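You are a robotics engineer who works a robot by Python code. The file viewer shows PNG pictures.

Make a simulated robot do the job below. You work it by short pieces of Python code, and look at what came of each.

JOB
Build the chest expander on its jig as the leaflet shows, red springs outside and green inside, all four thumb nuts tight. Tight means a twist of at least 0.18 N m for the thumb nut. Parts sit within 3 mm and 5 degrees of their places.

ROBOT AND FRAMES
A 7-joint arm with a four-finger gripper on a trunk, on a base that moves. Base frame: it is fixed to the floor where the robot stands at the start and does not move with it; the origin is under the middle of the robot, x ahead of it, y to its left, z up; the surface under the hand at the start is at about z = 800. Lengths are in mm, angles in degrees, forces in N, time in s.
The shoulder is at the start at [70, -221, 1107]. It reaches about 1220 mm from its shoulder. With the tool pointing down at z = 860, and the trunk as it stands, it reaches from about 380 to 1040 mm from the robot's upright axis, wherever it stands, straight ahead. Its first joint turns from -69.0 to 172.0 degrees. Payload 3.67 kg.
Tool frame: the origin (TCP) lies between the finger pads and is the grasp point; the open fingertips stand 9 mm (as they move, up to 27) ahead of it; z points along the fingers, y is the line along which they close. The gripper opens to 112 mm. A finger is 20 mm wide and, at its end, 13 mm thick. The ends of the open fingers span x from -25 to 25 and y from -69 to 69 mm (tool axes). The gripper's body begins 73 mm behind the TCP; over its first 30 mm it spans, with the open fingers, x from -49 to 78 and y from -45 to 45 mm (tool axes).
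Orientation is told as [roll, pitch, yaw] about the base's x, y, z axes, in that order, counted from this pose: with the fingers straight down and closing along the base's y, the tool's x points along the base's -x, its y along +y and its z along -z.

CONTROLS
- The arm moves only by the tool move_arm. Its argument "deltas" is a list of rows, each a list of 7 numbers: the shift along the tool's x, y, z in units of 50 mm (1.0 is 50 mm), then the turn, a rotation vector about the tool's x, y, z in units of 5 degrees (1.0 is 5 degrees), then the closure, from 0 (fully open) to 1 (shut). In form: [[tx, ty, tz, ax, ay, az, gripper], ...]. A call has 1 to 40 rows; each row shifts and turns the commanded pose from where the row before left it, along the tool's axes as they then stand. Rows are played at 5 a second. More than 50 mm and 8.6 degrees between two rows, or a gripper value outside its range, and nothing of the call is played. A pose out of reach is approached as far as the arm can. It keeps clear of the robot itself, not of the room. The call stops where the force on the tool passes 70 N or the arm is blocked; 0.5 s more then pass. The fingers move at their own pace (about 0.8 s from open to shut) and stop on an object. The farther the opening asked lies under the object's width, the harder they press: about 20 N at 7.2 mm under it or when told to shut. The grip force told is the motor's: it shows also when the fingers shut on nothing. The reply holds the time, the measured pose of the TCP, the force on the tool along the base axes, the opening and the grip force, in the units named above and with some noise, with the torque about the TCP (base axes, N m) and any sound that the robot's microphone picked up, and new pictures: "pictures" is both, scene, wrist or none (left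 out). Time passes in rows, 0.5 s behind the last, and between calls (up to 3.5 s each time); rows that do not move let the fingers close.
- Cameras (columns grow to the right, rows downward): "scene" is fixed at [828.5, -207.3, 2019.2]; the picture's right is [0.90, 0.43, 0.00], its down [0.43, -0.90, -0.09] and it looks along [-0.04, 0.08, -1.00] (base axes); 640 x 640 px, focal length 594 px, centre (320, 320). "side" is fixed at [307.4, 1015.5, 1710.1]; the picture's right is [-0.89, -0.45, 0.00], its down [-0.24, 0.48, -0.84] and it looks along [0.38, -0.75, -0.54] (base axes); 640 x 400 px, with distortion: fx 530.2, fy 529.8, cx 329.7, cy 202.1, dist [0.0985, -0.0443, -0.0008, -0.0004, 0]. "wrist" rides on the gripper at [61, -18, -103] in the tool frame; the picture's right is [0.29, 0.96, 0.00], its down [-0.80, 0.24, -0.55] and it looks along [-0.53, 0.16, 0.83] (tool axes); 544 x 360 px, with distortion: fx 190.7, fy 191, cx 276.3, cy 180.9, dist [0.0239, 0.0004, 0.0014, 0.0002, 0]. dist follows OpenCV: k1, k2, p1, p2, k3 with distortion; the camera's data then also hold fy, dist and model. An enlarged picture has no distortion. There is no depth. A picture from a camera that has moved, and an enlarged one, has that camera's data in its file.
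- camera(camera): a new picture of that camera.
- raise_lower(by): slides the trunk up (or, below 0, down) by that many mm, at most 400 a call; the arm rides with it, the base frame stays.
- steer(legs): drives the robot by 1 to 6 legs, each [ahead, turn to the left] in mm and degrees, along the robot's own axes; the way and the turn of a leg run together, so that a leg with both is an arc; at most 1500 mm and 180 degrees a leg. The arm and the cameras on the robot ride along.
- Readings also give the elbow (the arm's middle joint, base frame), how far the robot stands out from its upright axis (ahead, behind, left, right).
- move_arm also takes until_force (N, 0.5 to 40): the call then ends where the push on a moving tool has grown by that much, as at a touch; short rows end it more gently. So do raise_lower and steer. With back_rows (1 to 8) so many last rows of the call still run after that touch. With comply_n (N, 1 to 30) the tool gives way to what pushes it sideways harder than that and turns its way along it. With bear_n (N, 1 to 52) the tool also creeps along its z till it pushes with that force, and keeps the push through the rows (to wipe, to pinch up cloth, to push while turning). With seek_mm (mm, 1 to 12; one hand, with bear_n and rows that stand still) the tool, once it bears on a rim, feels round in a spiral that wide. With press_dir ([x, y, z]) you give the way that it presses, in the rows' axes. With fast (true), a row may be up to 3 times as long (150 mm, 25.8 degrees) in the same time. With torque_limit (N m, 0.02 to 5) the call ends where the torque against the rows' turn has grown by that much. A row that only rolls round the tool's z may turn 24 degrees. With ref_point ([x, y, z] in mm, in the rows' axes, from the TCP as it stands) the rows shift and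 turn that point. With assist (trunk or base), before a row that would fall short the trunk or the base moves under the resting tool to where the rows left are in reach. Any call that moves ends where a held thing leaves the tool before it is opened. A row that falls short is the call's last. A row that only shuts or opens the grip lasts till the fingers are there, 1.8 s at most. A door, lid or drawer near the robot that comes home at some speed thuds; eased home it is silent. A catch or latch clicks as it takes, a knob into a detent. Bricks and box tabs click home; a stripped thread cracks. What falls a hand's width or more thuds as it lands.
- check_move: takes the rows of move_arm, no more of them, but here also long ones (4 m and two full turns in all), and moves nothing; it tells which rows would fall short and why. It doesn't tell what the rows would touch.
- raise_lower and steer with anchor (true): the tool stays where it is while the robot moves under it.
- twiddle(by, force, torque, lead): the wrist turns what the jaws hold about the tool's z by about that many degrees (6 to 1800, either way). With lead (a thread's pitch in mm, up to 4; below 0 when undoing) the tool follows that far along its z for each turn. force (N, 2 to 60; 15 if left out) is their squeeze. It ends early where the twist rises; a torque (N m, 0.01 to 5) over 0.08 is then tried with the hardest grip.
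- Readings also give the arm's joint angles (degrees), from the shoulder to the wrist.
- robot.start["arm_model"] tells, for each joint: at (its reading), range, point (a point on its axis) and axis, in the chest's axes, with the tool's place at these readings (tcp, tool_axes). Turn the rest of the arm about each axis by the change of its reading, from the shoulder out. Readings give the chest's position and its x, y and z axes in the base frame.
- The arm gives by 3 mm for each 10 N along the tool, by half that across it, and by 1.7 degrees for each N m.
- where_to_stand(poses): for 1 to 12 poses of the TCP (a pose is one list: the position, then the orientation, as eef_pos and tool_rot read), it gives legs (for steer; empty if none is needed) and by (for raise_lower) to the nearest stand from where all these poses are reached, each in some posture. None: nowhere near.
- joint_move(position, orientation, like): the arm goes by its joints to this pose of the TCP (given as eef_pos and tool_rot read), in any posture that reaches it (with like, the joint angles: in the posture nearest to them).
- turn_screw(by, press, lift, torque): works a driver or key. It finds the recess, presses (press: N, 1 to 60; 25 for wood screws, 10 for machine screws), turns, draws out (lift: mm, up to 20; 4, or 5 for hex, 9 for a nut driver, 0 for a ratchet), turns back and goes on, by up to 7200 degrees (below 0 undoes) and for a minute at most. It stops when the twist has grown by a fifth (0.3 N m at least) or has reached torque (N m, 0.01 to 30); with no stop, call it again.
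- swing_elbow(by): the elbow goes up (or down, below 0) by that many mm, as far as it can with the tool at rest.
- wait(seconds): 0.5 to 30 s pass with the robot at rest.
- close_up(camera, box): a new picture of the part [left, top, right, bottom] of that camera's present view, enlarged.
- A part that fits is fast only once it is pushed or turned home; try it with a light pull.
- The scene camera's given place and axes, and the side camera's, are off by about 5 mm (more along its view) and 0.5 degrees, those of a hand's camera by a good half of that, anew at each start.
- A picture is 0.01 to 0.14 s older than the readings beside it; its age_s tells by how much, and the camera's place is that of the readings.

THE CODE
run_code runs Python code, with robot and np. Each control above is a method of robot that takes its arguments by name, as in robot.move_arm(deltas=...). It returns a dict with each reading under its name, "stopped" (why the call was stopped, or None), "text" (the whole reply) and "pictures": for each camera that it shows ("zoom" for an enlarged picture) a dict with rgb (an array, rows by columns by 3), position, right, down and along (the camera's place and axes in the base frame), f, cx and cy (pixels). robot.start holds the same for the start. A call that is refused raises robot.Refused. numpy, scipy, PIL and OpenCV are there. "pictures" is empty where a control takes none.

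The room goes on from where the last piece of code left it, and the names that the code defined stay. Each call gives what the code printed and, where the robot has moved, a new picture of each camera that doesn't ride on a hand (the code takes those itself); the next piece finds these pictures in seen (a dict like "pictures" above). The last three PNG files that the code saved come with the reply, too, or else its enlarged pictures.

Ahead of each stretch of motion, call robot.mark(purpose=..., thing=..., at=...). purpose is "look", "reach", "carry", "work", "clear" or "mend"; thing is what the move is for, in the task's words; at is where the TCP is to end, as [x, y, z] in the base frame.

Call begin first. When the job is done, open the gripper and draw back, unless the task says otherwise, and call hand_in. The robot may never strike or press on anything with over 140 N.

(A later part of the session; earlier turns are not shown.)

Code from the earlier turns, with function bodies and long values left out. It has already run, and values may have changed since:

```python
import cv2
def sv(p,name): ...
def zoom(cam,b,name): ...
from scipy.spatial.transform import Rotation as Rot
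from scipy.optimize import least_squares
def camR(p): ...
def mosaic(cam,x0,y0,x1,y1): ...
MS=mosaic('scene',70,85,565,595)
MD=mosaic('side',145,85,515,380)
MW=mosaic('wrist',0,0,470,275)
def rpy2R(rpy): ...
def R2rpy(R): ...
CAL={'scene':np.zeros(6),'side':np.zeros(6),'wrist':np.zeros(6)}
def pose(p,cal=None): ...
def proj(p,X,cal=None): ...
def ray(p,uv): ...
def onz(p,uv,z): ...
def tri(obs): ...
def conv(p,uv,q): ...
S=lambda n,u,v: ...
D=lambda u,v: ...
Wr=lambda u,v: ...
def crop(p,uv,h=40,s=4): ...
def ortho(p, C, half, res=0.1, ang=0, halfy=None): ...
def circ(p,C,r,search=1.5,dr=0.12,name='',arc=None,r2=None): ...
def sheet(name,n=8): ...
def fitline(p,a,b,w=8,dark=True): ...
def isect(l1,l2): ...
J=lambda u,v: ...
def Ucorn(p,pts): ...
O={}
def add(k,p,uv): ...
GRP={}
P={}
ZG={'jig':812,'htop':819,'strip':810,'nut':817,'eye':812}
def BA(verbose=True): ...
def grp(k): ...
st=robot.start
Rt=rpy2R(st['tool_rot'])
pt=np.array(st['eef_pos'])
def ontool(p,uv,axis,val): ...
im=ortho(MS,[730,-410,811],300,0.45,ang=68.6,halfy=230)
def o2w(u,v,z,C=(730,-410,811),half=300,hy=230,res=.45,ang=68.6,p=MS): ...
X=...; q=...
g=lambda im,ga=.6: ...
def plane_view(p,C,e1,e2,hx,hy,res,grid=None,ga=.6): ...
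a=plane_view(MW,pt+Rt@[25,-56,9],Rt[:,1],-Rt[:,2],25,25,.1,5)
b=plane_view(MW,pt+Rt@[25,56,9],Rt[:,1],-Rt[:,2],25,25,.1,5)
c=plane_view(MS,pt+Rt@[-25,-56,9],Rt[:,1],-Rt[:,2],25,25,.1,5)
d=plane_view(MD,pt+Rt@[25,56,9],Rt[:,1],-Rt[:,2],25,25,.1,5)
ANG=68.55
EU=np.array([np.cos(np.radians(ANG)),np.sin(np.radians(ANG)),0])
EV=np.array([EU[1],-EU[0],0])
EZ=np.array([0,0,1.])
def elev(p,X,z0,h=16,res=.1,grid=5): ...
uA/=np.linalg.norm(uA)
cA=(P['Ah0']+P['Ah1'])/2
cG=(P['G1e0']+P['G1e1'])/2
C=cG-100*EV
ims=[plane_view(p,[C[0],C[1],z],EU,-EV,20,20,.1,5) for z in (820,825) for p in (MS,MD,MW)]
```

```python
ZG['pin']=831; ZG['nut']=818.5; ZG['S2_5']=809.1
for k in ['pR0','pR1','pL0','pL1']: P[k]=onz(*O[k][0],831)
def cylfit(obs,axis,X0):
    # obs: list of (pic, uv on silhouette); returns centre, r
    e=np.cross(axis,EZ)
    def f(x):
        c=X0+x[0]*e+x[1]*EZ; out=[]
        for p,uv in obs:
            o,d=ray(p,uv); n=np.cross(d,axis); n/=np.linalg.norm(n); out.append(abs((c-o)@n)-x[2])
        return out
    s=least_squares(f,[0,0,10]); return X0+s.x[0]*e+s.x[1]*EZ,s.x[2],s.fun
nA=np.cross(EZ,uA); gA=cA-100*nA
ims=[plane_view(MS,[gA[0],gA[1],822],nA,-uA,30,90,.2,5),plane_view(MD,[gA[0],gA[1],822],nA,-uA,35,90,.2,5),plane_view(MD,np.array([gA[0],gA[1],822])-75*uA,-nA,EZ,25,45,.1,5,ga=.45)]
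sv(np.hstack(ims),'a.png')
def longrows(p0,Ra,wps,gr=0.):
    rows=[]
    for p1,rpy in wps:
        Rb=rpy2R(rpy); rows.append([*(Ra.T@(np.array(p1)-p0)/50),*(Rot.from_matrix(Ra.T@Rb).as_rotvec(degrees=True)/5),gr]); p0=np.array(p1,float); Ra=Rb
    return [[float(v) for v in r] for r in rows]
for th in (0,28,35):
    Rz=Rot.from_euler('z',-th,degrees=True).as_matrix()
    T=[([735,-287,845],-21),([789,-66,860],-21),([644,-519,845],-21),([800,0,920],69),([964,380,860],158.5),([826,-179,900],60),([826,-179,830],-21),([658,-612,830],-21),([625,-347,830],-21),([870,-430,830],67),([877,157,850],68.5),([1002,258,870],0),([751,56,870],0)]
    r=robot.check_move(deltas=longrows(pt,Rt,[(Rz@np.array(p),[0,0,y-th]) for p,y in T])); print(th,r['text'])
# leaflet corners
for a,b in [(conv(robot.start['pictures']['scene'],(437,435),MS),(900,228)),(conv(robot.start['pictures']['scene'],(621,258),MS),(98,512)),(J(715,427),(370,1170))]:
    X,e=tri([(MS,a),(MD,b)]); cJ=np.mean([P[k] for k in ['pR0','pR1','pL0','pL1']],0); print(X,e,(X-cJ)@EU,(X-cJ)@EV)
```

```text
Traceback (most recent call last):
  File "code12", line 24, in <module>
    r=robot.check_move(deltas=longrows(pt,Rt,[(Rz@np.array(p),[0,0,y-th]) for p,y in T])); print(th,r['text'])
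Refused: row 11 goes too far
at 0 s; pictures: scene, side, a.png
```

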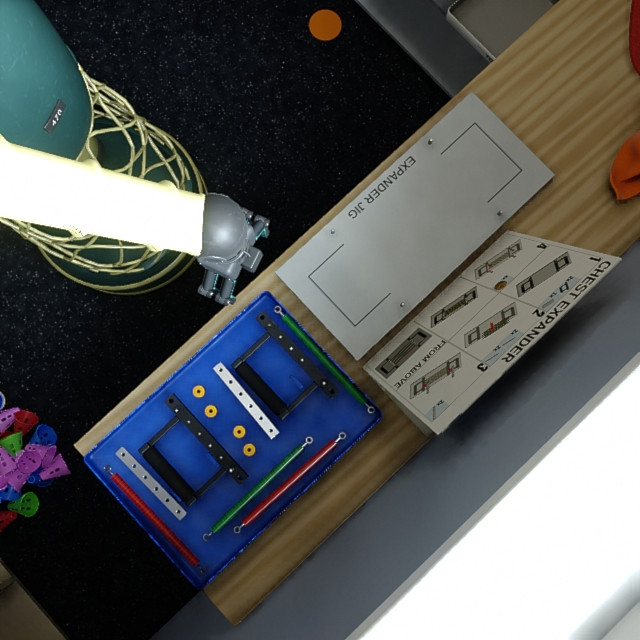

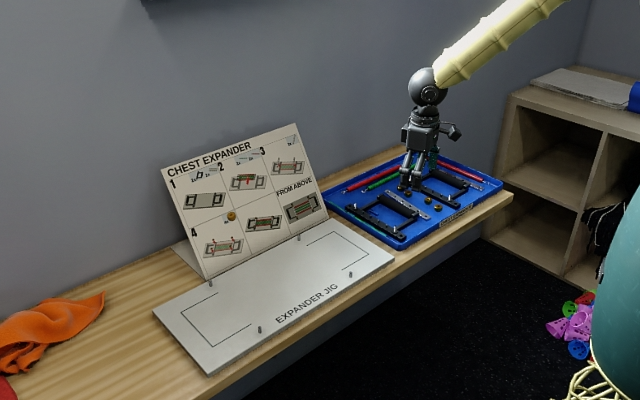

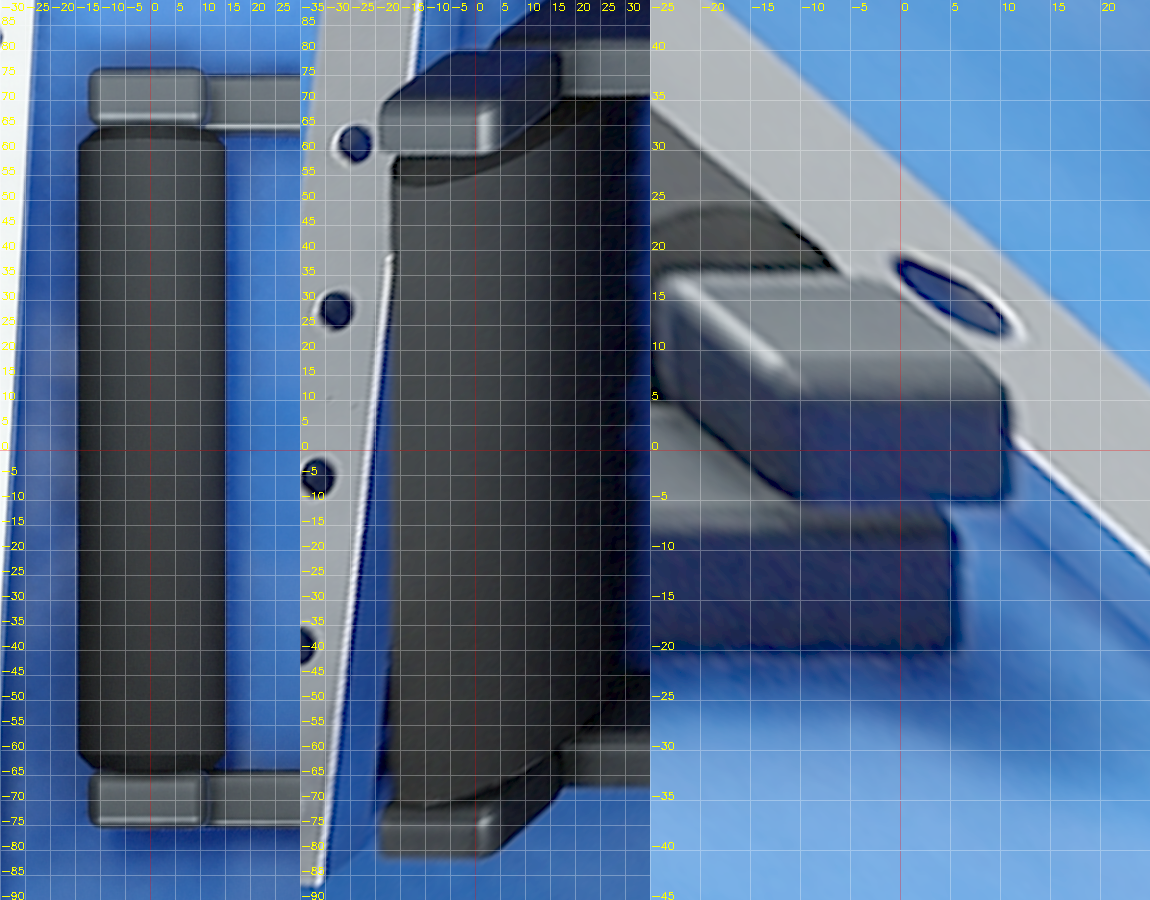

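```python
for th in (0,30):
    Rz=Rot.from_euler('z',-th,degrees=True).as_matrix()
    for T in ([([644,-519,845],-21),([789,-66,860],-21),([735,-287,845],-21),([800,0,920],69),([964,380,860],158.5)],[([826,-179,830],-21),([658,-612,830],-21),([625,-347,830],-21),([870,-430,830],67),([877,157,850],68.5),([1002,258,870],0),([751,56,870],0)]):
        r=robot.check_move(deltas=longrows(pt,Rt,[(Rz@np.array(p),[0,0,y-th]) for p,y in T])); print(th,r['text'])
cJ=np.mean([P[k] for k in ['pR0','pR1','pL0','pL1']],0)
for a,b in [(conv(robot.start['pictures']['scene'],(437,435),MS),(900,228)),(conv(robot.start['pictures']['scene'],(621,258),MS),(98,512)),(J(715,427),(370,1170))]:
    X,e=tri([(MS,a),(MD,b)]); print(X,e,(X-cJ)@EU,(X-cJ)@EV)
ST=dict(p=pt.copy(),R=Rt.copy(),g=0.,r=robot.start)
def upd(r,show=True):
    ST['p']=np.array(r['eef_pos'],float); ST['R']=rpy2R(r['tool_rot']); ST['r']=r
    if show:
        skip=('elbow','trunk','robot x','stands','chest')
        print(' | '.join(l for l in r['text'].split('\n') if not l.startswith(skip)))
    return r
def clo(gap): return float(np.clip(1-gap/112.,0,1))
def plan(wps,gap=None,v=42.,w=7.5,blend=40.,vend=None,start=None,gspan=(0,.6)):
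    p0,Ra=start or (ST['p'],ST['R'])
    ps=[np.array(p0,float)]+[np.array(p,float) for p,_ in wps]; Rs=[Ra]
    for _,R in wps: Rs.append(Rs[-1] if R is None else (rpy2R(R) if np.ndim(R)==1 else R))
    def lerp(A,B,t): return (A[0]+(B[0]-A[0])*t, A[1]@Rot.from_rotvec(Rot.from_matrix(A[1].T@B[1]).as_rotvec()*t).as_matrix())
    N=list(zip(ps,Rs)); dense=[N[0]]; cur=N[0]
    for i in range(1,len(N)):
        if i<len(N)-1:
            la=np.linalg.norm(ps[i]-ps[i-1])+1e-6; lb=np.linalg.norm(ps[i+1]-ps[i])+1e-6
            A=lerp(N[i],N[i-1],min(.5,blend/la)); B=lerp(N[i],N[i+1],min(.5,blend/lb))
            dense+=[lerp(cur,A,t) for t in np.linspace(0,1,30)[1:]]
            dense+=[lerp(lerp(A,N[i],t),lerp(N[i],B,t),t) for t in np.linspace(0,1,20)[1:]]; cur=B
        else: dense+=[lerp(cur,N[i],t) for t in np.linspace(0,1,30)[1:]]
    s=np.r_[0,np.cumsum([max(np.linalg.norm(b[0]-a[0])/v,np.degrees(Rot.from_matrix(a[1].T@b[1]).magnitude())/w)+1e-9 for a,b in zip(dense,dense[1:])])]
    n=1
    while True:
        k=np.arange(n); prof=np.minimum(1,np.minimum((k+1)/2.6,(n-k)/3.2))
        if prof.sum()>=s[-1]: break
        n+=1
    ss=np.cumsum(prof)/prof.sum()*s[-1]; rows=[]; prev=N[0]; g0=ST['g']; g1=g0 if gap is None else clo(gap)
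    for j,t in enumerate(ss):
        i=min(np.searchsorted(s,t),len(s)-1); Q=lerp(dense[i-1],dense[i],(t-s[i-1])/(s[i]-s[i-1]))
        gg=g1 if t/s[-1]>=gspan[0] else g0
        rows.append([float(x) for x in (*(prev[1].T@(Q[0]-prev[0])/50),*(Rot.from_matrix(prev[1].T@Q[1]).as_rotvec(degrees=True)/5),gg)]); prev=Q
    return rows,N[-1]
def go(wps,gap=None,v=42.,w=7.5,blend=40.,start=None,gspan=(0,.6),still=0,**kw):
    rows,T=plan(wps,gap,v,w,blend,start=start,gspan=gspan)
    rows+=[[0.]*6+[rows[-1][6]]]*still
    assert len(rows)<=40,len(rows)
    r=upd(robot.move_arm(deltas=rows,**kw)); ST['g']=rows[-1][6]; ST['T']=T
    print('  rows',len(rows),'err',ST['p']-T[0],Rot.from_matrix(ST['R']@T[1].T).as_rotvec(degrees=True),'stopped',r['stopped'])
    return r
def grip(gap,n=1):
    ST['g']=clo(gap); return upd(robot.move_arm(deltas=[[0.]*6+[ST['g']]]*n))
def mark(purpose,thing,at): robot.mark(purpose=purpose,thing=thing,at=[round(float(v),1) for v in at])
VID=[0]
def rawuv(cam,X):
    b=robot.start['pictures'][cam]
    if cam=='wrist':
        Rc=ST['R']@(Rt.T@camR(MW)); p=dict(cam=cam,position=ST['p']+ST['R']@(Rt.T@(MW['position']-pt)),_R=Rc)
    else: p=dict(cam=cam,position=b['position'],_R=camR(b))
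    o,R=pose(p); q=(np.asarray(X,float)-o)@R
    if q[2]<=0: return np.array([-999,-999.])
    x,y=q[:2]/q[2]; k=b.get('dist',np.zeros(5)); r2=x*x+y*y; f=1+k[0]*r2+k[1]*r2*r2
    return np.array([(x*f+2*k[2]*x*y+k[3]*(r2+2*x*x))*b['f']+b['cx'],(y*f+k[2]*(r2+2*y*y)+2*k[3]*x*y)*b.get('fy',b['f'])+b['cy']])
def look(cam,X,k=1.):
    w,h={'scene':(106,106),'side':(106,66),'wrist':(90,60)}[cam]; Wd,Hd={'scene':(640,640),'side':(640,400),'wrist':(544,360)}[cam]
    w=min(Wd,int(w*k));h=min(Hd,int(h*k)); u,v=rawuv(cam,X); l=int(np.clip(u-w/2,0,Wd-w)); t=int(np.clip(v-h/2,0,Hd-h))
    p=robot.close_up(camera=cam,box=[l,t,l+w,t+h])['pictures']['zoom']; p=dict(p); p.update(cam=cam,vid=ST['r']['t'],Rt=ST['R'].copy(),pt=ST['p'].copy()); return p
uB=(P['Bh1']-P['Bh0']); uB/=np.linalg.norm(uB); cB=(P['Bh0']+P['Bh1'])/2; nB=np.cross(EZ,uB); gB=cB-100*nB
print(gB,np.degrees(np.arctan2(uB[1],uB[0])))
print(np.array(plan([([gB[0],gB[1],940],[0,0,-21.4]),([gB[0],gB[1],885],None)],gap=50)[0]))
```

```text
0 would fall short: row 5 (row 5: the arm would meet the robot's body; short by 104.0 mm and 22.0 degrees; no clear posture reaches the last pose from here; it does with the base 200.0 mm ahead and 0.0 to the left; with assist the robot looks for a place from which the rows are in reach)
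0 would fall short: row 6, 7 (row 6: the arm would meet the robot's body; short by 53.0 mm and 22.0 degrees; another posture of the arm reaches the last pose; with assist the robot looks for a place from which the rows are in reach)
30 every row is in reach
30 every row is in reach
[1042.2  -216.46 1061.76] [0.44, 0.44] -288.53795472136613 291.05691148875655
[1196.    175.61 1062.64] [0.16, 0.16] 132.615640008014 290.83916204124506
[1056.85  229.31  804.91] [0.22, 0.22] 131.71002578472593 141.68027519048488
[ 643.9  -519.33  815.32] -21.360109462712078
[[-0.01 -0.3   0.08 -0.   -0.    0.15  0.55]
 [-0.03 -0.59  0.17 -0.   -0.    0.3   0.55]
 [-0.06 -0.77  0.22 -0.   -0.    0.39  0.55]
 [-0.09 -0.77  0.22 -0.   -0.    0.39  0.55]
 [-0.12 -0.76  0.22 -0.   -0.    0.39  0.55]
 [-0.14 -0.76  0.22 -0.   -0.    0.39  0.55]
 [-0.17 -0.75  0.22 -0.   -0.    0.39  0.55]
 [-0.19 -0.75  0.22 -0.   -0.    0.39  0.55]
 [-0.22 -0.74  0.22 -0.   -0.    0.39  0.55]
 [-0.24 -0.73  0.22 -0.   -0.    0.39  0.55]
 [-0.27 -0.72  0.23 -0.   -0.    0.39  0.55]
 [-0.2  -0.49  0.5  -0.   -0.    0.27  0.55]
 [-0.01 -0.03  0.5  -0.   -0.    0.01  0.55]
 [ 0.    0.    0.25  0.    0.    0.    0.55]]
at 0 s; pictures: scene, side
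```

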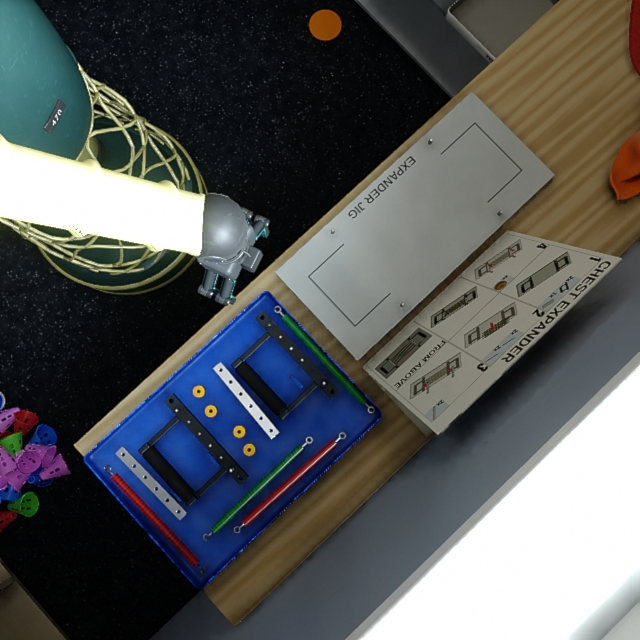

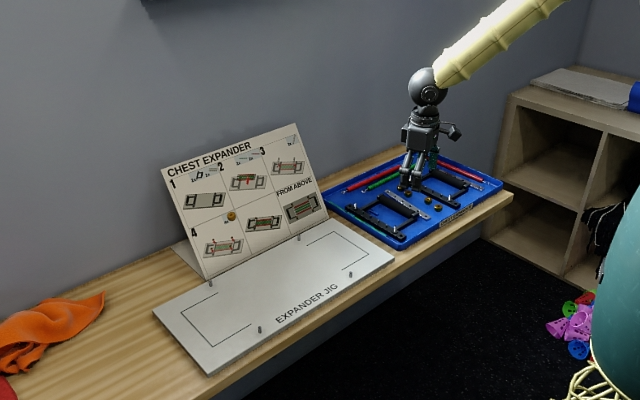

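```python
mark('reach','handle',[gB[0],gB[1],839])
go([([gB[0],gB[1],950],[0,0,-21.36]),([gB[0],gB[1],890],None)],gap=44,blend=70)
def wmos(x0,y0,x1,y1):
    m=mosaic('wrist',x0,y0,x1,y1); m.update(vid=ST['r']['t'],Rt=ST['R'].copy(),pt=ST['p'].copy()); return m
W1=wmos(0,0,544,270)
def overlay(p,keys=None,s=.4):
    im=g(cv2.resize(p['rgb'],None,fx=s,fy=s,interpolation=cv2.INTER_AREA),.8)
    o,R=pose(p)
    for k in (keys or P):
        if (P[k]-o)@R[:,2]<=0: continue
        u,v=proj(p,P[k])*s
        if 0<u<im.shape[1] and 0<v<im.shape[0]: cv2.circle(im,(int(u),int(v)),2,(255,0,0),-1); cv2.putText(im,k,(int(u)+5,int(v)-5),0,.4,(255,255,0),1)
    return im
sv(overlay(W1),'a.png'); print(W1['Rt'].T@(W1['position']-W1['pt']), Rot.from_matrix((W1['Rt'].T@camR(W1))@(Rt.T@camR(MW)).T).as_rotvec(degrees=True))
```

```text
t: 3.5 | eef_pos: [645.8, -519.7, 889.5] | tool_rot: [0.1, -0.2, -21.3] | ft_force: [0.0, 0.1, -0.2] | moment: [0.01, 0.04, -0.01] | finger_gap: 43.7 | grasp_force: 0.1 | joint angles: [148.2, 26.2, -15.1, 108.2, -22.8, -35.1, 12.9] | joints allow a turn about the tool's z of: [230.0, -220.0]
  rows 14 err [ 1.9  -0.37 -0.5 ] [ 0.02 -0.22  0.06] stopped None
[  61.02  -18.6  -101.45] [-0.   -0.05 -0.06]
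at 3 s; pictures: scene, side, a.png
```

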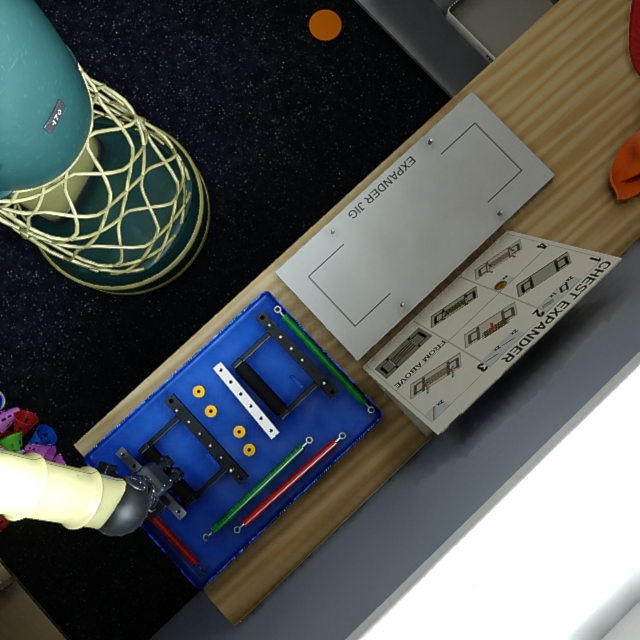

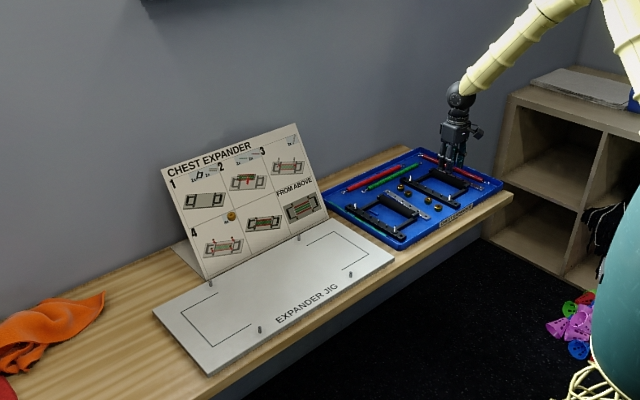

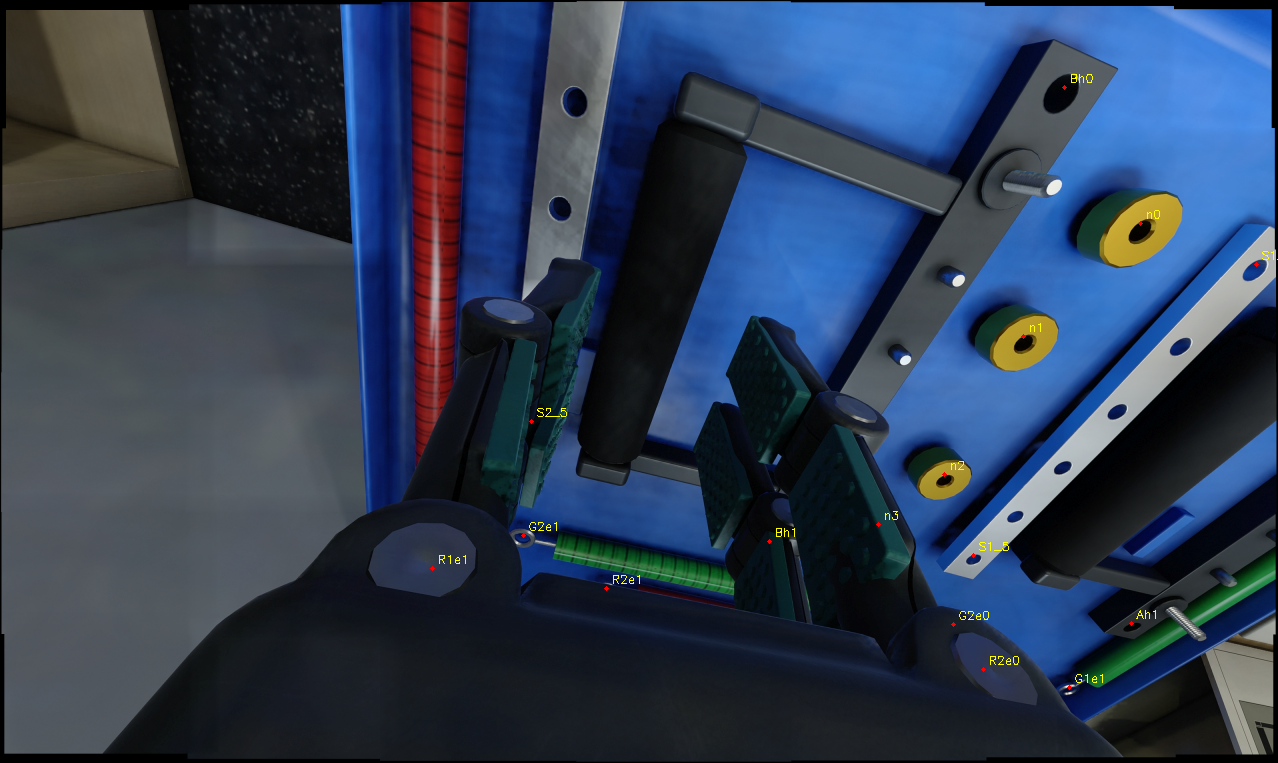

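```python
def obs(k,p,r,uv=None,r2=None,search=1.5,dr=.15,z=None):
    C=P[k] if uv is None else onz(p,uv,z or P[k][2])
    q,X,rr=circ(p,C,r,r2=r2,name=k,search=search,dr=dr)
    O[k]=[o for o in O.get(k,[]) if o[0] is not p]; add(k,p,q); return X
for H,c,u in (('A',cA,uA),('B',cB,uB)):
    for i,t in enumerate((-80,-48,-16,16,48,80)):
        k=f'{H}p{i}'; z=837.3 if i in (0,5) else 824.5; P[k]=np.r_[(c+t*u)[:2],z]; GRP[k]='stud' if i in (0,5) else 'peg'; ZG[GRP[k]]=z
        P[k]=obs(k,MS,2.1,dr=.2)
for Sx in ('S1','S2'):
    a,b=P[Sx+'_0'].copy(),P[Sx+'_5'].copy()
    for i in range(6):
        k=f'{Sx}_{i}'
        if Sx=='S2': GRP[k]='S2top'; ZG['S2top']=809.1
        if 0<i<5:
            P[k]=a+(b-a)*i/5; ZG.setdefault(grp(k),P[k][2]); P[k]=obs(k,MS,3.75)
            if Sx=='S1': obs(k,MD,3.75)
w=lambda u,v:np.array([u,v])/.4
obs('Bh0',W1,4.8,w(1061,93)); obs('Bp0',W1,2.1,w(1054,186),dr=.2); obs('Bp1',W1,2.1,w(958,280),dr=.2); obs('Bp2',W1,2.1,w(905,359),dr=.2)
for i,uv in enumerate([(1255,269),(1180,347),(1117,412),(1062,468),(1015,517),(973,559)]): obs(f'S1_{i}',W1,3.75,w(*uv))
obs('S2_1',W1,3.75,w(574,102)); obs('S2_2',W1,3.75,w(560,208))
for k,uv in dict(n0=(1140,230),n1=(1024,342),n2=(945,479)).items(): obs(k,MS,11.5,dr=.04); obs(k,W1,11.5,w(*uv),dr=.04)
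for k in ('n0','n1'): obs(k,MW,11.5,dr=.04)
for k in ('Ap0','Ap1','Ap2'): obs(k,MW,2.1,dr=.2)
for k in ('S1_1','S1_2'): obs(k,MW,3.75)
for k in ('pR0','pL0'): obs(k,MD,2.55)
obs('pR0',MW,2.55)
sheet('a.png'); BA(2)
```

```text
scene [-1.11  0.45 -9.65  0.07  0.07 -0.33] +- [2.15 2.14 2.29 0.1  0.1  0.08]
side [ 1.36  0.98  6.69 -0.06 -0.3  -0.15] +- [2.27 2.16 2.89 0.07 0.08 0.07]
wrist [-0.63 -0.44 -0.6   0.1  -0.21 -0.21] +- [1.33 1.39 2.26 0.08 0.08 0.09]
{'S1_0': (np.float64(810.81), np.float64(2.34)), 'S1_1': (np.float64(812.69), np.float64(2.34)), 'S1_2': (np.float64(814.62), np.float64(2.34)), 'S1_3': (np.float64(816.47), np.float64(2.34)), 'S1_4': (np.float64(818.44), np.float64(2.34)), 'S1_5': (np.float64(820.31), np.float64(2.35)), 'S2top': (np.float64(809.89), np.float64(2.4)), 'eye': (np.float64(811.62), np.float64(2.4)), 'htop': (np.float64(816.12), np.float64(2.32)), 'jig': (np.float64(815.67), np.float64(2.32)), 'nut': (np.float64(819.22), np.float64(2.32)), 'peg': (np.float64(825.29), np.float64(2.3)), 'pin': (np.float64(832.24), np.float64(2.29)), 'stud': (np.float64(838.31), np.float64(2.29))}
xy sd [1.72 1.52 1.87 1.62]
view 0 [-0.1   0.22 -0.14 -0.04 -0.   -0.04]
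view 3.5 [ 0.08 -0.24  0.13  0.06 -0.02  0.01]
UR0 [723.57 -41.08 815.67] [-0.02 -0.05 -0.06  0.3  -0.23  0.01]
UR1 [853.97 -92.01 815.67] [-0.05 -0.05 -0.03  0.26 -0.22  0.16]
UL0 [898.02 406.35 815.67] [ 0.08 -0.02  0.14 -0.  ]
UL1 [1028.9   355.27  815.67] [-0.04 -0.08 -0.07 -0.24]
Ah0 [ 674.79 -158.3   816.12] [-0.02 -0.15 -0.16  0.04 -0.24 -0.01]
Ah1 [ 869.29 -232.58  816.12] [-0.18 -0.   -0.48 -0.01]
Bh0 [ 583.82 -390.32  816.12] [-0.3  -0.25 -0.07 -0.31 -0.01  0.16]
Bh1 [ 777.93 -465.82  816.12] [-0.74  0.31  0.71  0.63]
n0 [ 625.72 -348.73  819.22] [ 0.83  0.03  0.29  0.31 -0.52 -1.08]
n1 [ 665.48 -373.44  819.22] [ 0.13 -0.1  -0.21 -0.13  0.14 -0.05]
n2 [ 735.22 -385.37  819.22] [ 0.21  0.07 -0.05 -0.3 ]
S1_0 [ 645.44 -291.34  810.81] [ 0.25 -0.15  0.26  0.11 -0.32  0.09 -0.02 -0.09]
S1_5 [ 791.87 -355.5   820.31] [-0.02 -0.21 -0.03 -0.21 -0.16  0.05]
S2_0 [ 543.66 -528.82  809.89] [0.01 0.01 0.02 0.04]
G1e0 [ 695.48 -129.48  811.62] [-0.47  0.64  1.21  0.52]
pR0 [728.2   64.65 832.24] [-0.01 -0.    0.01  0.22 -0.11  0.03]
pL0 [830.13 325.67 832.24] [ 0.14 -0.07  0.26 -0.12]
Ap0 [ 697.01 -166.86  838.31] [ 0.   -0.08 -0.12  0.03]
Ap1 [ 726.97 -178.25  825.29] [-0.1  -0.06 -0.07  0.19]
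Ap2 [ 756.86 -189.71  825.29] [-0.05 -0.06 -0.09  0.13]
Bp0 [ 606.12 -399.04  838.31] [ 0.18  0.15  0.02 -0.12]
Bp1 [ 635.98 -410.66  825.29] [ 0.24  0.18  0.03 -0.21]
Bp2 [ 665.84 -422.28  825.29] [ 0.06  0.08  0.03 -0.07]
S1_1 [ 674.71 -304.15  812.69] [-0.05 -0.07 -0.    0.18 -0.01  0.09 -0.07 -0.01]
S1_2 [ 704.   -316.99  814.62] [-0.01 -0.07  0.11  0.04 -0.03 -0.01 -0.06  0.11]
S1_3 [ 733.3  -329.79  816.47] [-0.   -0.09  0.07 -0.06 -0.06  0.04]
S1_4 [ 762.58 -342.67  818.44] [ 0.04 -0.02 -0.03 -0.22 -0.01 -0.08]
S2_1 [ 573.92 -539.25  809.89] [-0.1  -0.1  -0.02  0.07]
S2_2 [ 604.23 -549.7   809.89] [-0.03  0.24  0.17 -0.08]
rms 0.2429023579415549
at 3 s; pictures: a.png
```

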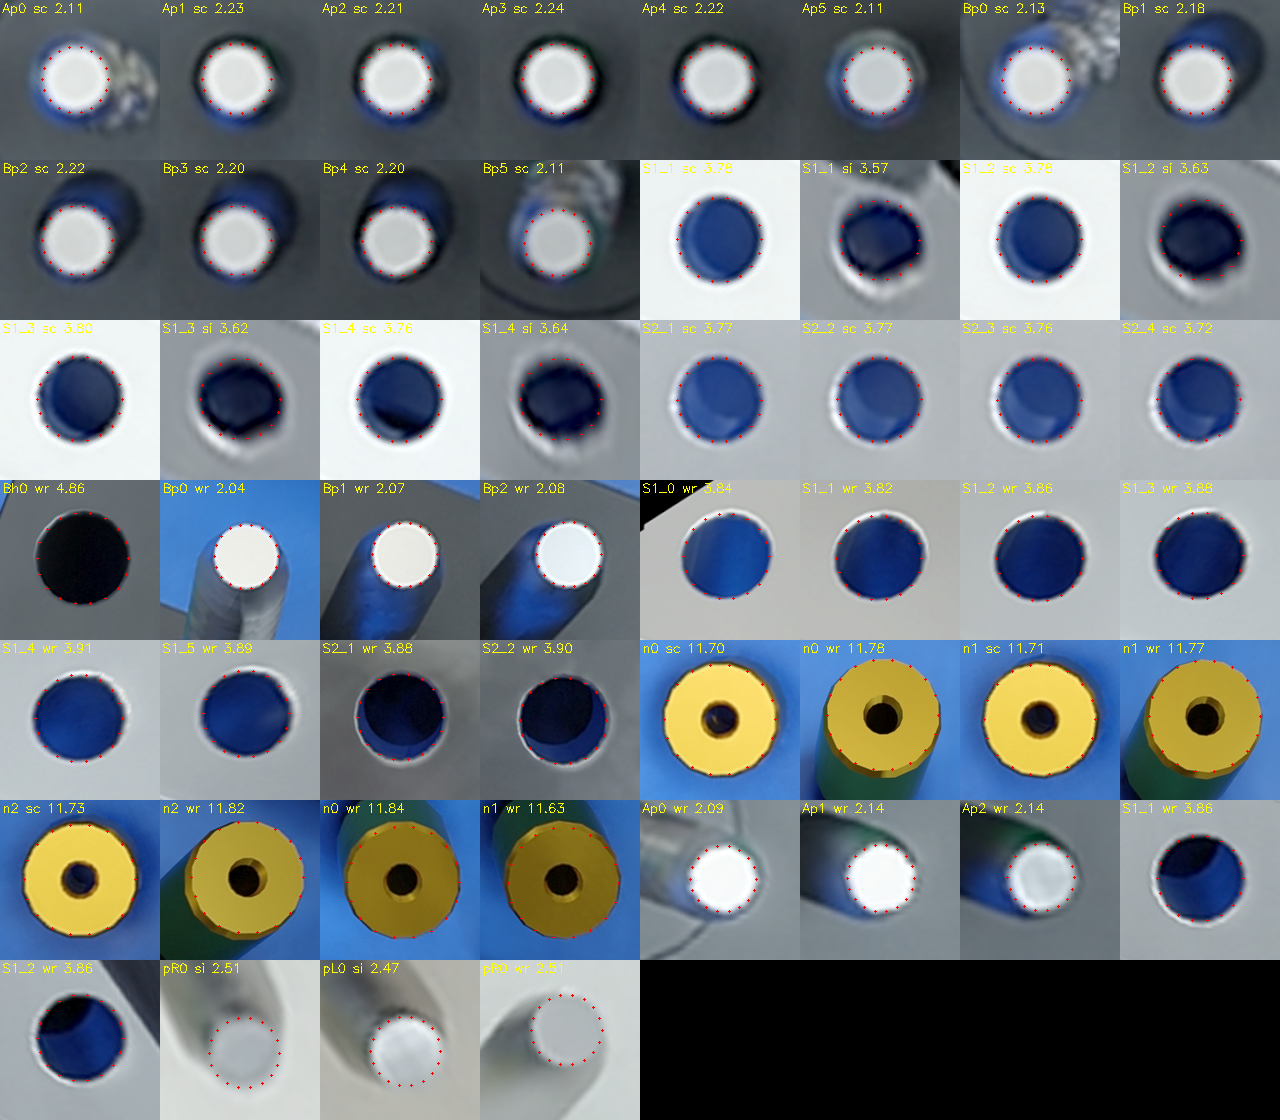

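```python
CT=np.array([60.8,-18.5,-101.6]); RCT=Rt.T@camR(MW)
def toolcam(p):
    q=dict(p); q['position']=CT; q['_R']=RCT; return q
ex,ey,ez=np.eye(3)
ims=[plane_view(toolcam(MW),[0,-56,0],ex,-ez,32,22,.1,5,.5),plane_view(toolcam(MW),[0,56,0],ex,-ez,32,22,.1,5,.5),
     plane_view(toolcam(W1),[0,21.9,15],ex,-ez,32,22,.1,5,.5),plane_view(toolcam(W1),[25,0,15],ey,-ez,40,27.5,.125,5,.5)]
sv(np.vstack([np.hstack(ims[:2]),np.hstack(ims[2:])]),'a.png')
hd=look('side',ST['p']+[0,0,0]); hs=look('scene',ST['p']+[0,0,20]); hd2=look('side',ST['p']+[0,0,100])
sv(np.vstack([g(hd2['rgb']),g(hd['rgb']),g(hs['rgb'])]),'b.png')
```

```text
at 3 s; pictures: a.png, b.png
```

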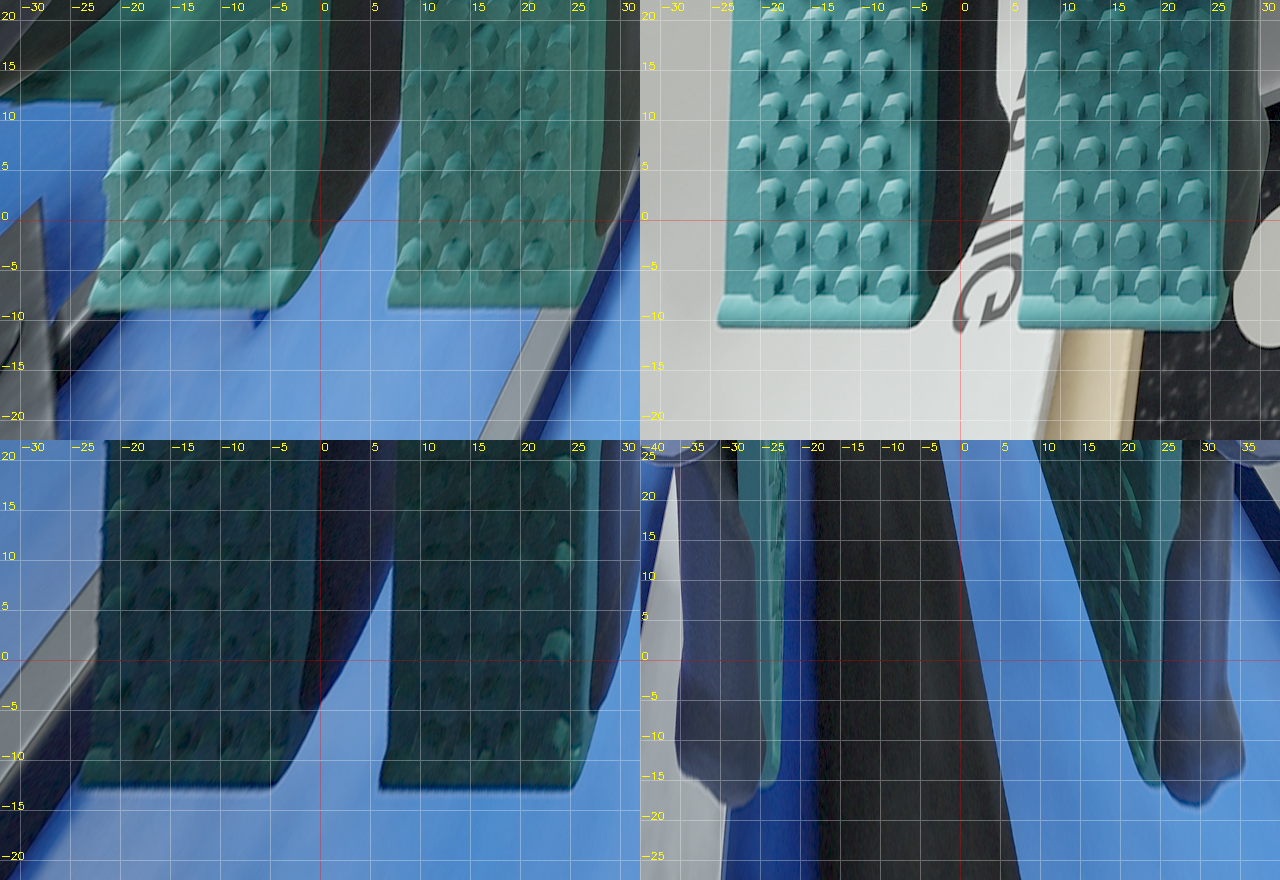

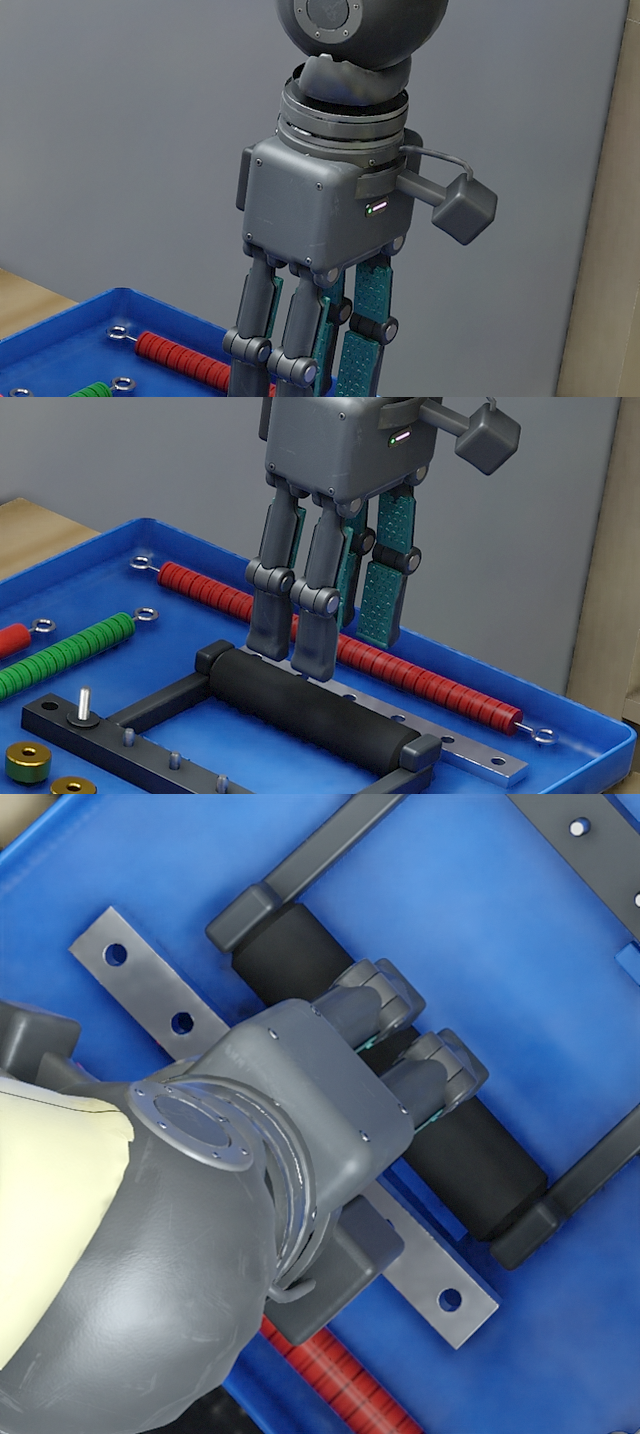

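```python
wp=CAL['wrist'].copy(); wp[:3]+=RCT.T@np.array([-.7,.4,-1.8]); wp[3:]=0
WPRIOR=(wp,np.array([.4,.4,.4,.2,.2,.2])); BA(); print('cam offset tool',RCT@CAL['wrist'][:3])
def frame(a,b):
    u=P[b]-P[a]; u[2]=0; u/=np.linalg.norm(u); return (P[a]+P[b])/2,u,np.cross(EZ,u),np.degrees(np.arctan2(u[1],u[0]))
cB,uB,nB,yB=frame('Bh0','Bh1'); gB=cB-100*nB; print(gB,yB)
print(frame('pR0','pR1'),frame('pL0','pL1'),np.linalg.norm(P['pR0']-P['pL0']),np.linalg.norm(P['pR0']-P['pR1']))
ims=[plane_view(p,[gB[0],gB[1],820],nB,-uB,35,80,.2,5) for p in (MS,W1,MD)]
sv(np.hstack(ims),'a.png')
```

```text
scene [ -0.49   0.09 -11.75   0.06   0.08  -0.34] +- [1.91 1.93 1.38 0.09 0.09 0.07]
side [ 1.    0.03  5.3  -0.04 -0.32 -0.15] +- [2.02 1.78 2.37 0.07 0.07 0.07]
wrist [-0.49  1.14 -1.68  0.11 -0.21 -0.22] +- [0.39 0.4  0.4  0.08 0.08 0.08]
{'S1_0': (np.float64(812.48), np.float64(0.66)), 'S1_1': (np.float64(814.36), np.float64(0.65)), 'S1_2': (np.float64(816.29), np.float64(0.65)), 'S1_3': (np.float64(818.15), np.float64(0.65)), 'S1_4': (np.float64(820.12), np.float64(0.66)), 'S1_5': (np.float64(821.99), np.float64(0.66)), 'S2top': (np.float64(811.56), np.float64(0.77)), 'eye': (np.float64(813.28), np.float64(0.85)), 'htop': (np.float64(817.8), np.float64(0.62)), 'jig': (np.float64(817.31), np.float64(0.66)), 'nut': (np.float64(820.9), np.float64(0.61)), 'peg': (np.float64(826.97), np.float64(0.59)), 'pin': (np.float64(833.86), np.float64(0.66)), 'stud': (np.float64(840.0), np.float64(0.59))}
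xy sd [0.77 0.66 0.85 0.7 ]
view 0 [-0.12  0.21 -0.15 -0.04 -0.   -0.04]
view 3.5 [ 0.1  -0.25  0.15  0.06 -0.02  0.01]
rms 0.24532466792161256
cam offset tool [-0.16 -0.46 -2.03]
[ 645.38 -521.11  817.8 ] -21.241311456861368
(array([825.86,  27.18, 833.86]), array([ 0.93, -0.36,  0.  ]), array([ 0.36,  0.93, -0.  ]), np.float64(-21.300142753793644)) (array([927.74, 288.3 , 833.86]), array([ 0.93, -0.36,  0.  ]), array([ 0.36,  0.93, -0.  ]), np.float64(-21.308368439686916)) 280.3118737520856 208.32800290846933
at 3 s; pictures: a.png
```

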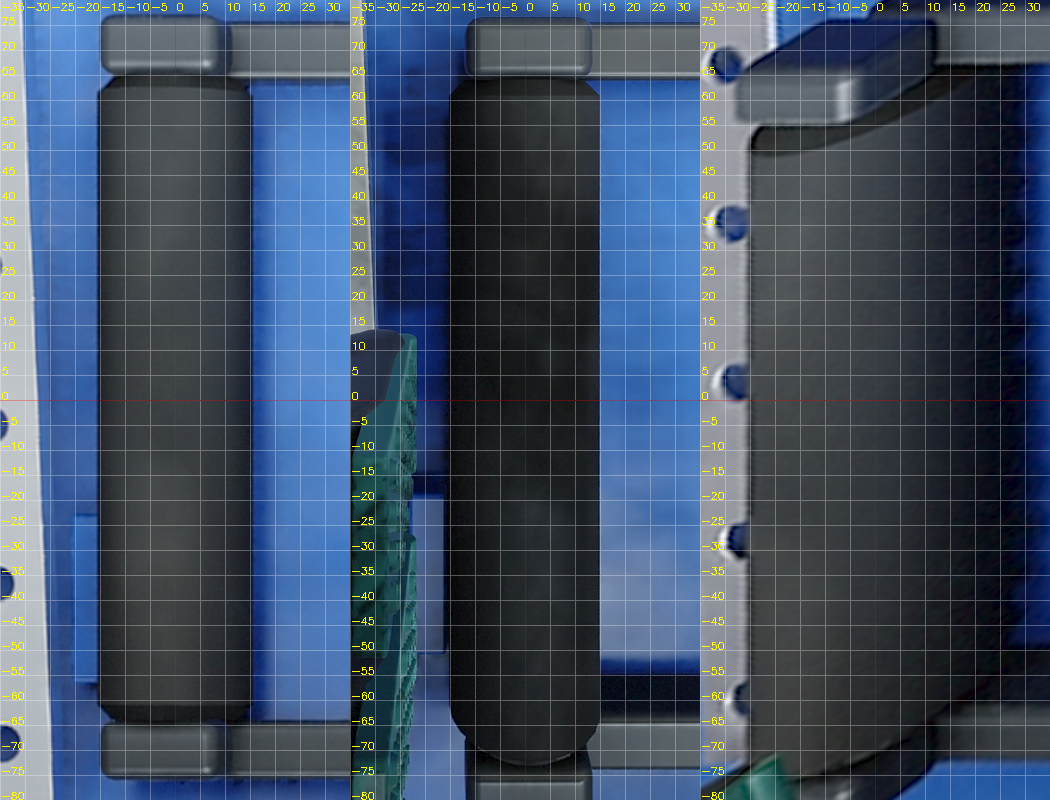

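```python
gB=cB-101*nB
mark('reach','handle',[gB[0],gB[1],841])
go([([gB[0],gB[1],841],[0,0,yB])],gap=39,v=25)
```

```text
t: 5.3 | eef_pos: [646.0, -522.5, 843.2] | tool_rot: [-0.2, 0.1, -21.2] | ft_force: [-0.3, 0.0, 0.3] | moment: [0.01, 0.0, 0.01] | finger_gap: 38.9 | grasp_force: 0.1 | joint angles: [143.6, 27.2, -14.4, 107.6, -23.9, -31.8, 13.6] | joints allow a turn about the tool's z of: [230.0, -220.0]
  rows 4 err [ 0.98 -0.46  2.2 ] [-0.15  0.17  0.04] stopped None
at 5 s; pictures: scene, side
```

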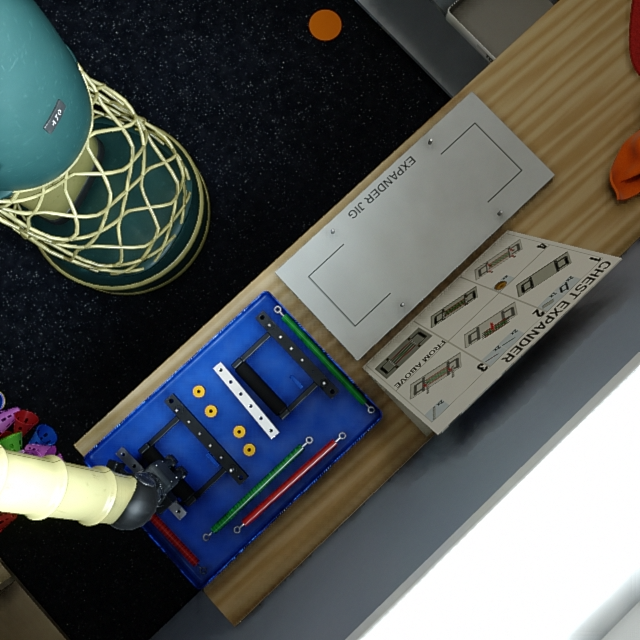

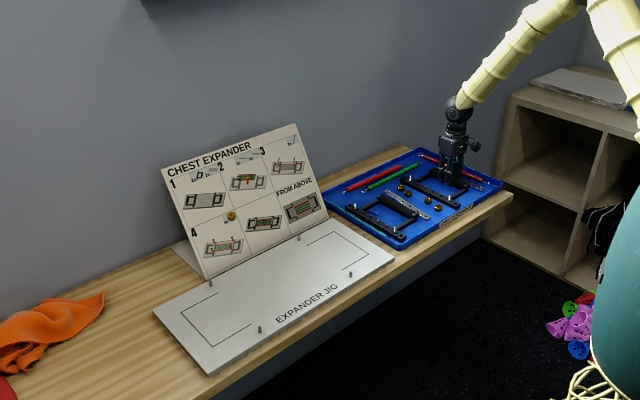

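```python
def now(setit=False):
    r=robot.camera(camera='wrist'); p=r['pictures']['wrist']; R=camR(p)@RCT.T; pp=p['position']-R@CT
    print('now',pp,R2rpy(R), r['text'][:200].replace('\n',' | '))
    if setit: ST['p']=pp; ST['R']=R
    return p
p=now(); a=look('wrist',ST['p']-[0,0,20],3); b=look('side',ST['p']-[0,0,20]); sv(g(a['rgb']),'a.png'); sv(g(b['rgb']),'b.png')
```

```text
now [ 644.19 -522.52  842.12] [ -0.26   0.19 -21.27] taken
at 5 s; pictures: a.png, b.png
```

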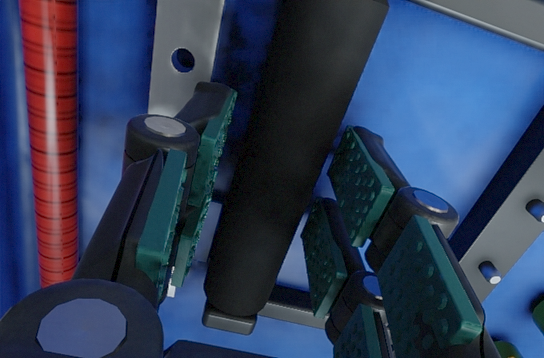

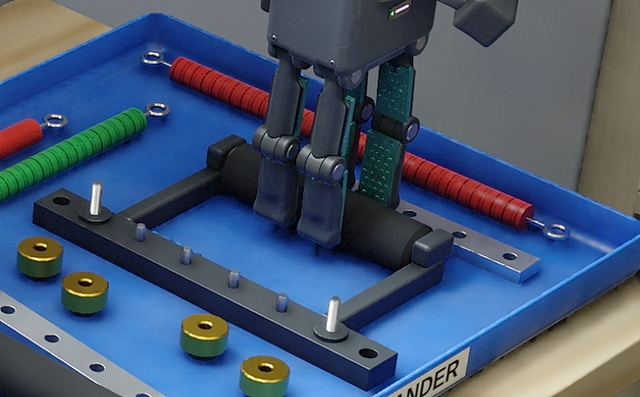

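```python
LOG=[]
def upd(r,show=True):
    ST['r']=r; p=robot.camera(camera='wrist')['pictures']['wrist']; R=camR(p)@RCT.T; pp=p['position']-R@CT
    ST['p']=pp; ST['R']=R; ST['w']=p; LOG.append((r['t'],np.array(r['eef_pos']),np.array(r['tool_rot']),pp,R2rpy(R)))
    if show:
        skip=('elbow','trunk','robot x','stands','chest')
        print(' | '.join(l for l in r['text'].split('\n') if not l.startswith(skip))); print('  cam-pose',pp,R2rpy(R))
    return r
ST['g']=1.; upd(robot.move_arm(deltas=[[0,0,.02,0,0,0,1.],[0,0,0,0,0,0,1.],[0,0,0,0,0,0,1.]]))
cR,uR,nR,yR=frame('pR0','pR1'); gR=cR-101*nR
if 24<ST['r']['finger_gap']<32:
    mark('carry','handle',[gR[0],gR[1],854]); GP=(ST['p'].copy(),ST['R'].copy())
    Wg=look('wrist',P['Bh0']); Sg=look('scene',cB)
    go([(ST['p']+[0,0,55],None)],v=25)
    Wl=look('wrist',P['Bh0']+[0,0,55]); b=look('side',cB+[0,0,55]-40*nB)
    sv(np.hstack([g(Wg['rgb']),g(Wl['rgb'])]),'a.png'); sv(g(b['rgb']),'b.png')
```

```text
t: 5.9 | eef_pos: [646.0, -521.8, 841.3] | tool_rot: [-0.2, 0.2, -21.2] | ft_force: [-1.1, -0.1, 2.5] | mean force: [0.02, -0.11, 1.31] | moment: [0.03, -0.08, 0.04] | finger_gap: 30.1 | grasp_force: 19.7 | joint angles: [143.5, 27.2, -14.4, 107.6, -23.9, -31.7, 13.6] | joints allow a turn about the tool's z of: [230.0, -220.0]
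  cam-pose [ 645.38 -522.34  841.61] [ -0.19   0.22 -21.32]
t: 7.4 | eef_pos: [644.8, -521.8, 895.8] | tool_rot: [-0.3, 0.2, -21.2] | ft_force: [0.7, -0.2, -1.6] | moment: [-0.1, 0.05, 0.03] | finger_gap: 30.1 | grasp_force: 19.7 | joint angles: [148.8, 26.0, -15.4, 108.0, -22.9, -36.4, 12.7] | joints allow a turn about the tool's z of: [230.0, -220.0]
  cam-pose [ 644.01 -522.09  896.62] [ -0.44   0.23 -21.26]
  rows 5 err [-1.37  0.25  0.01] [-0.23  0.1   0.06] stopped None
at 7 s; pictures: scene, side, a.png, b.png
```

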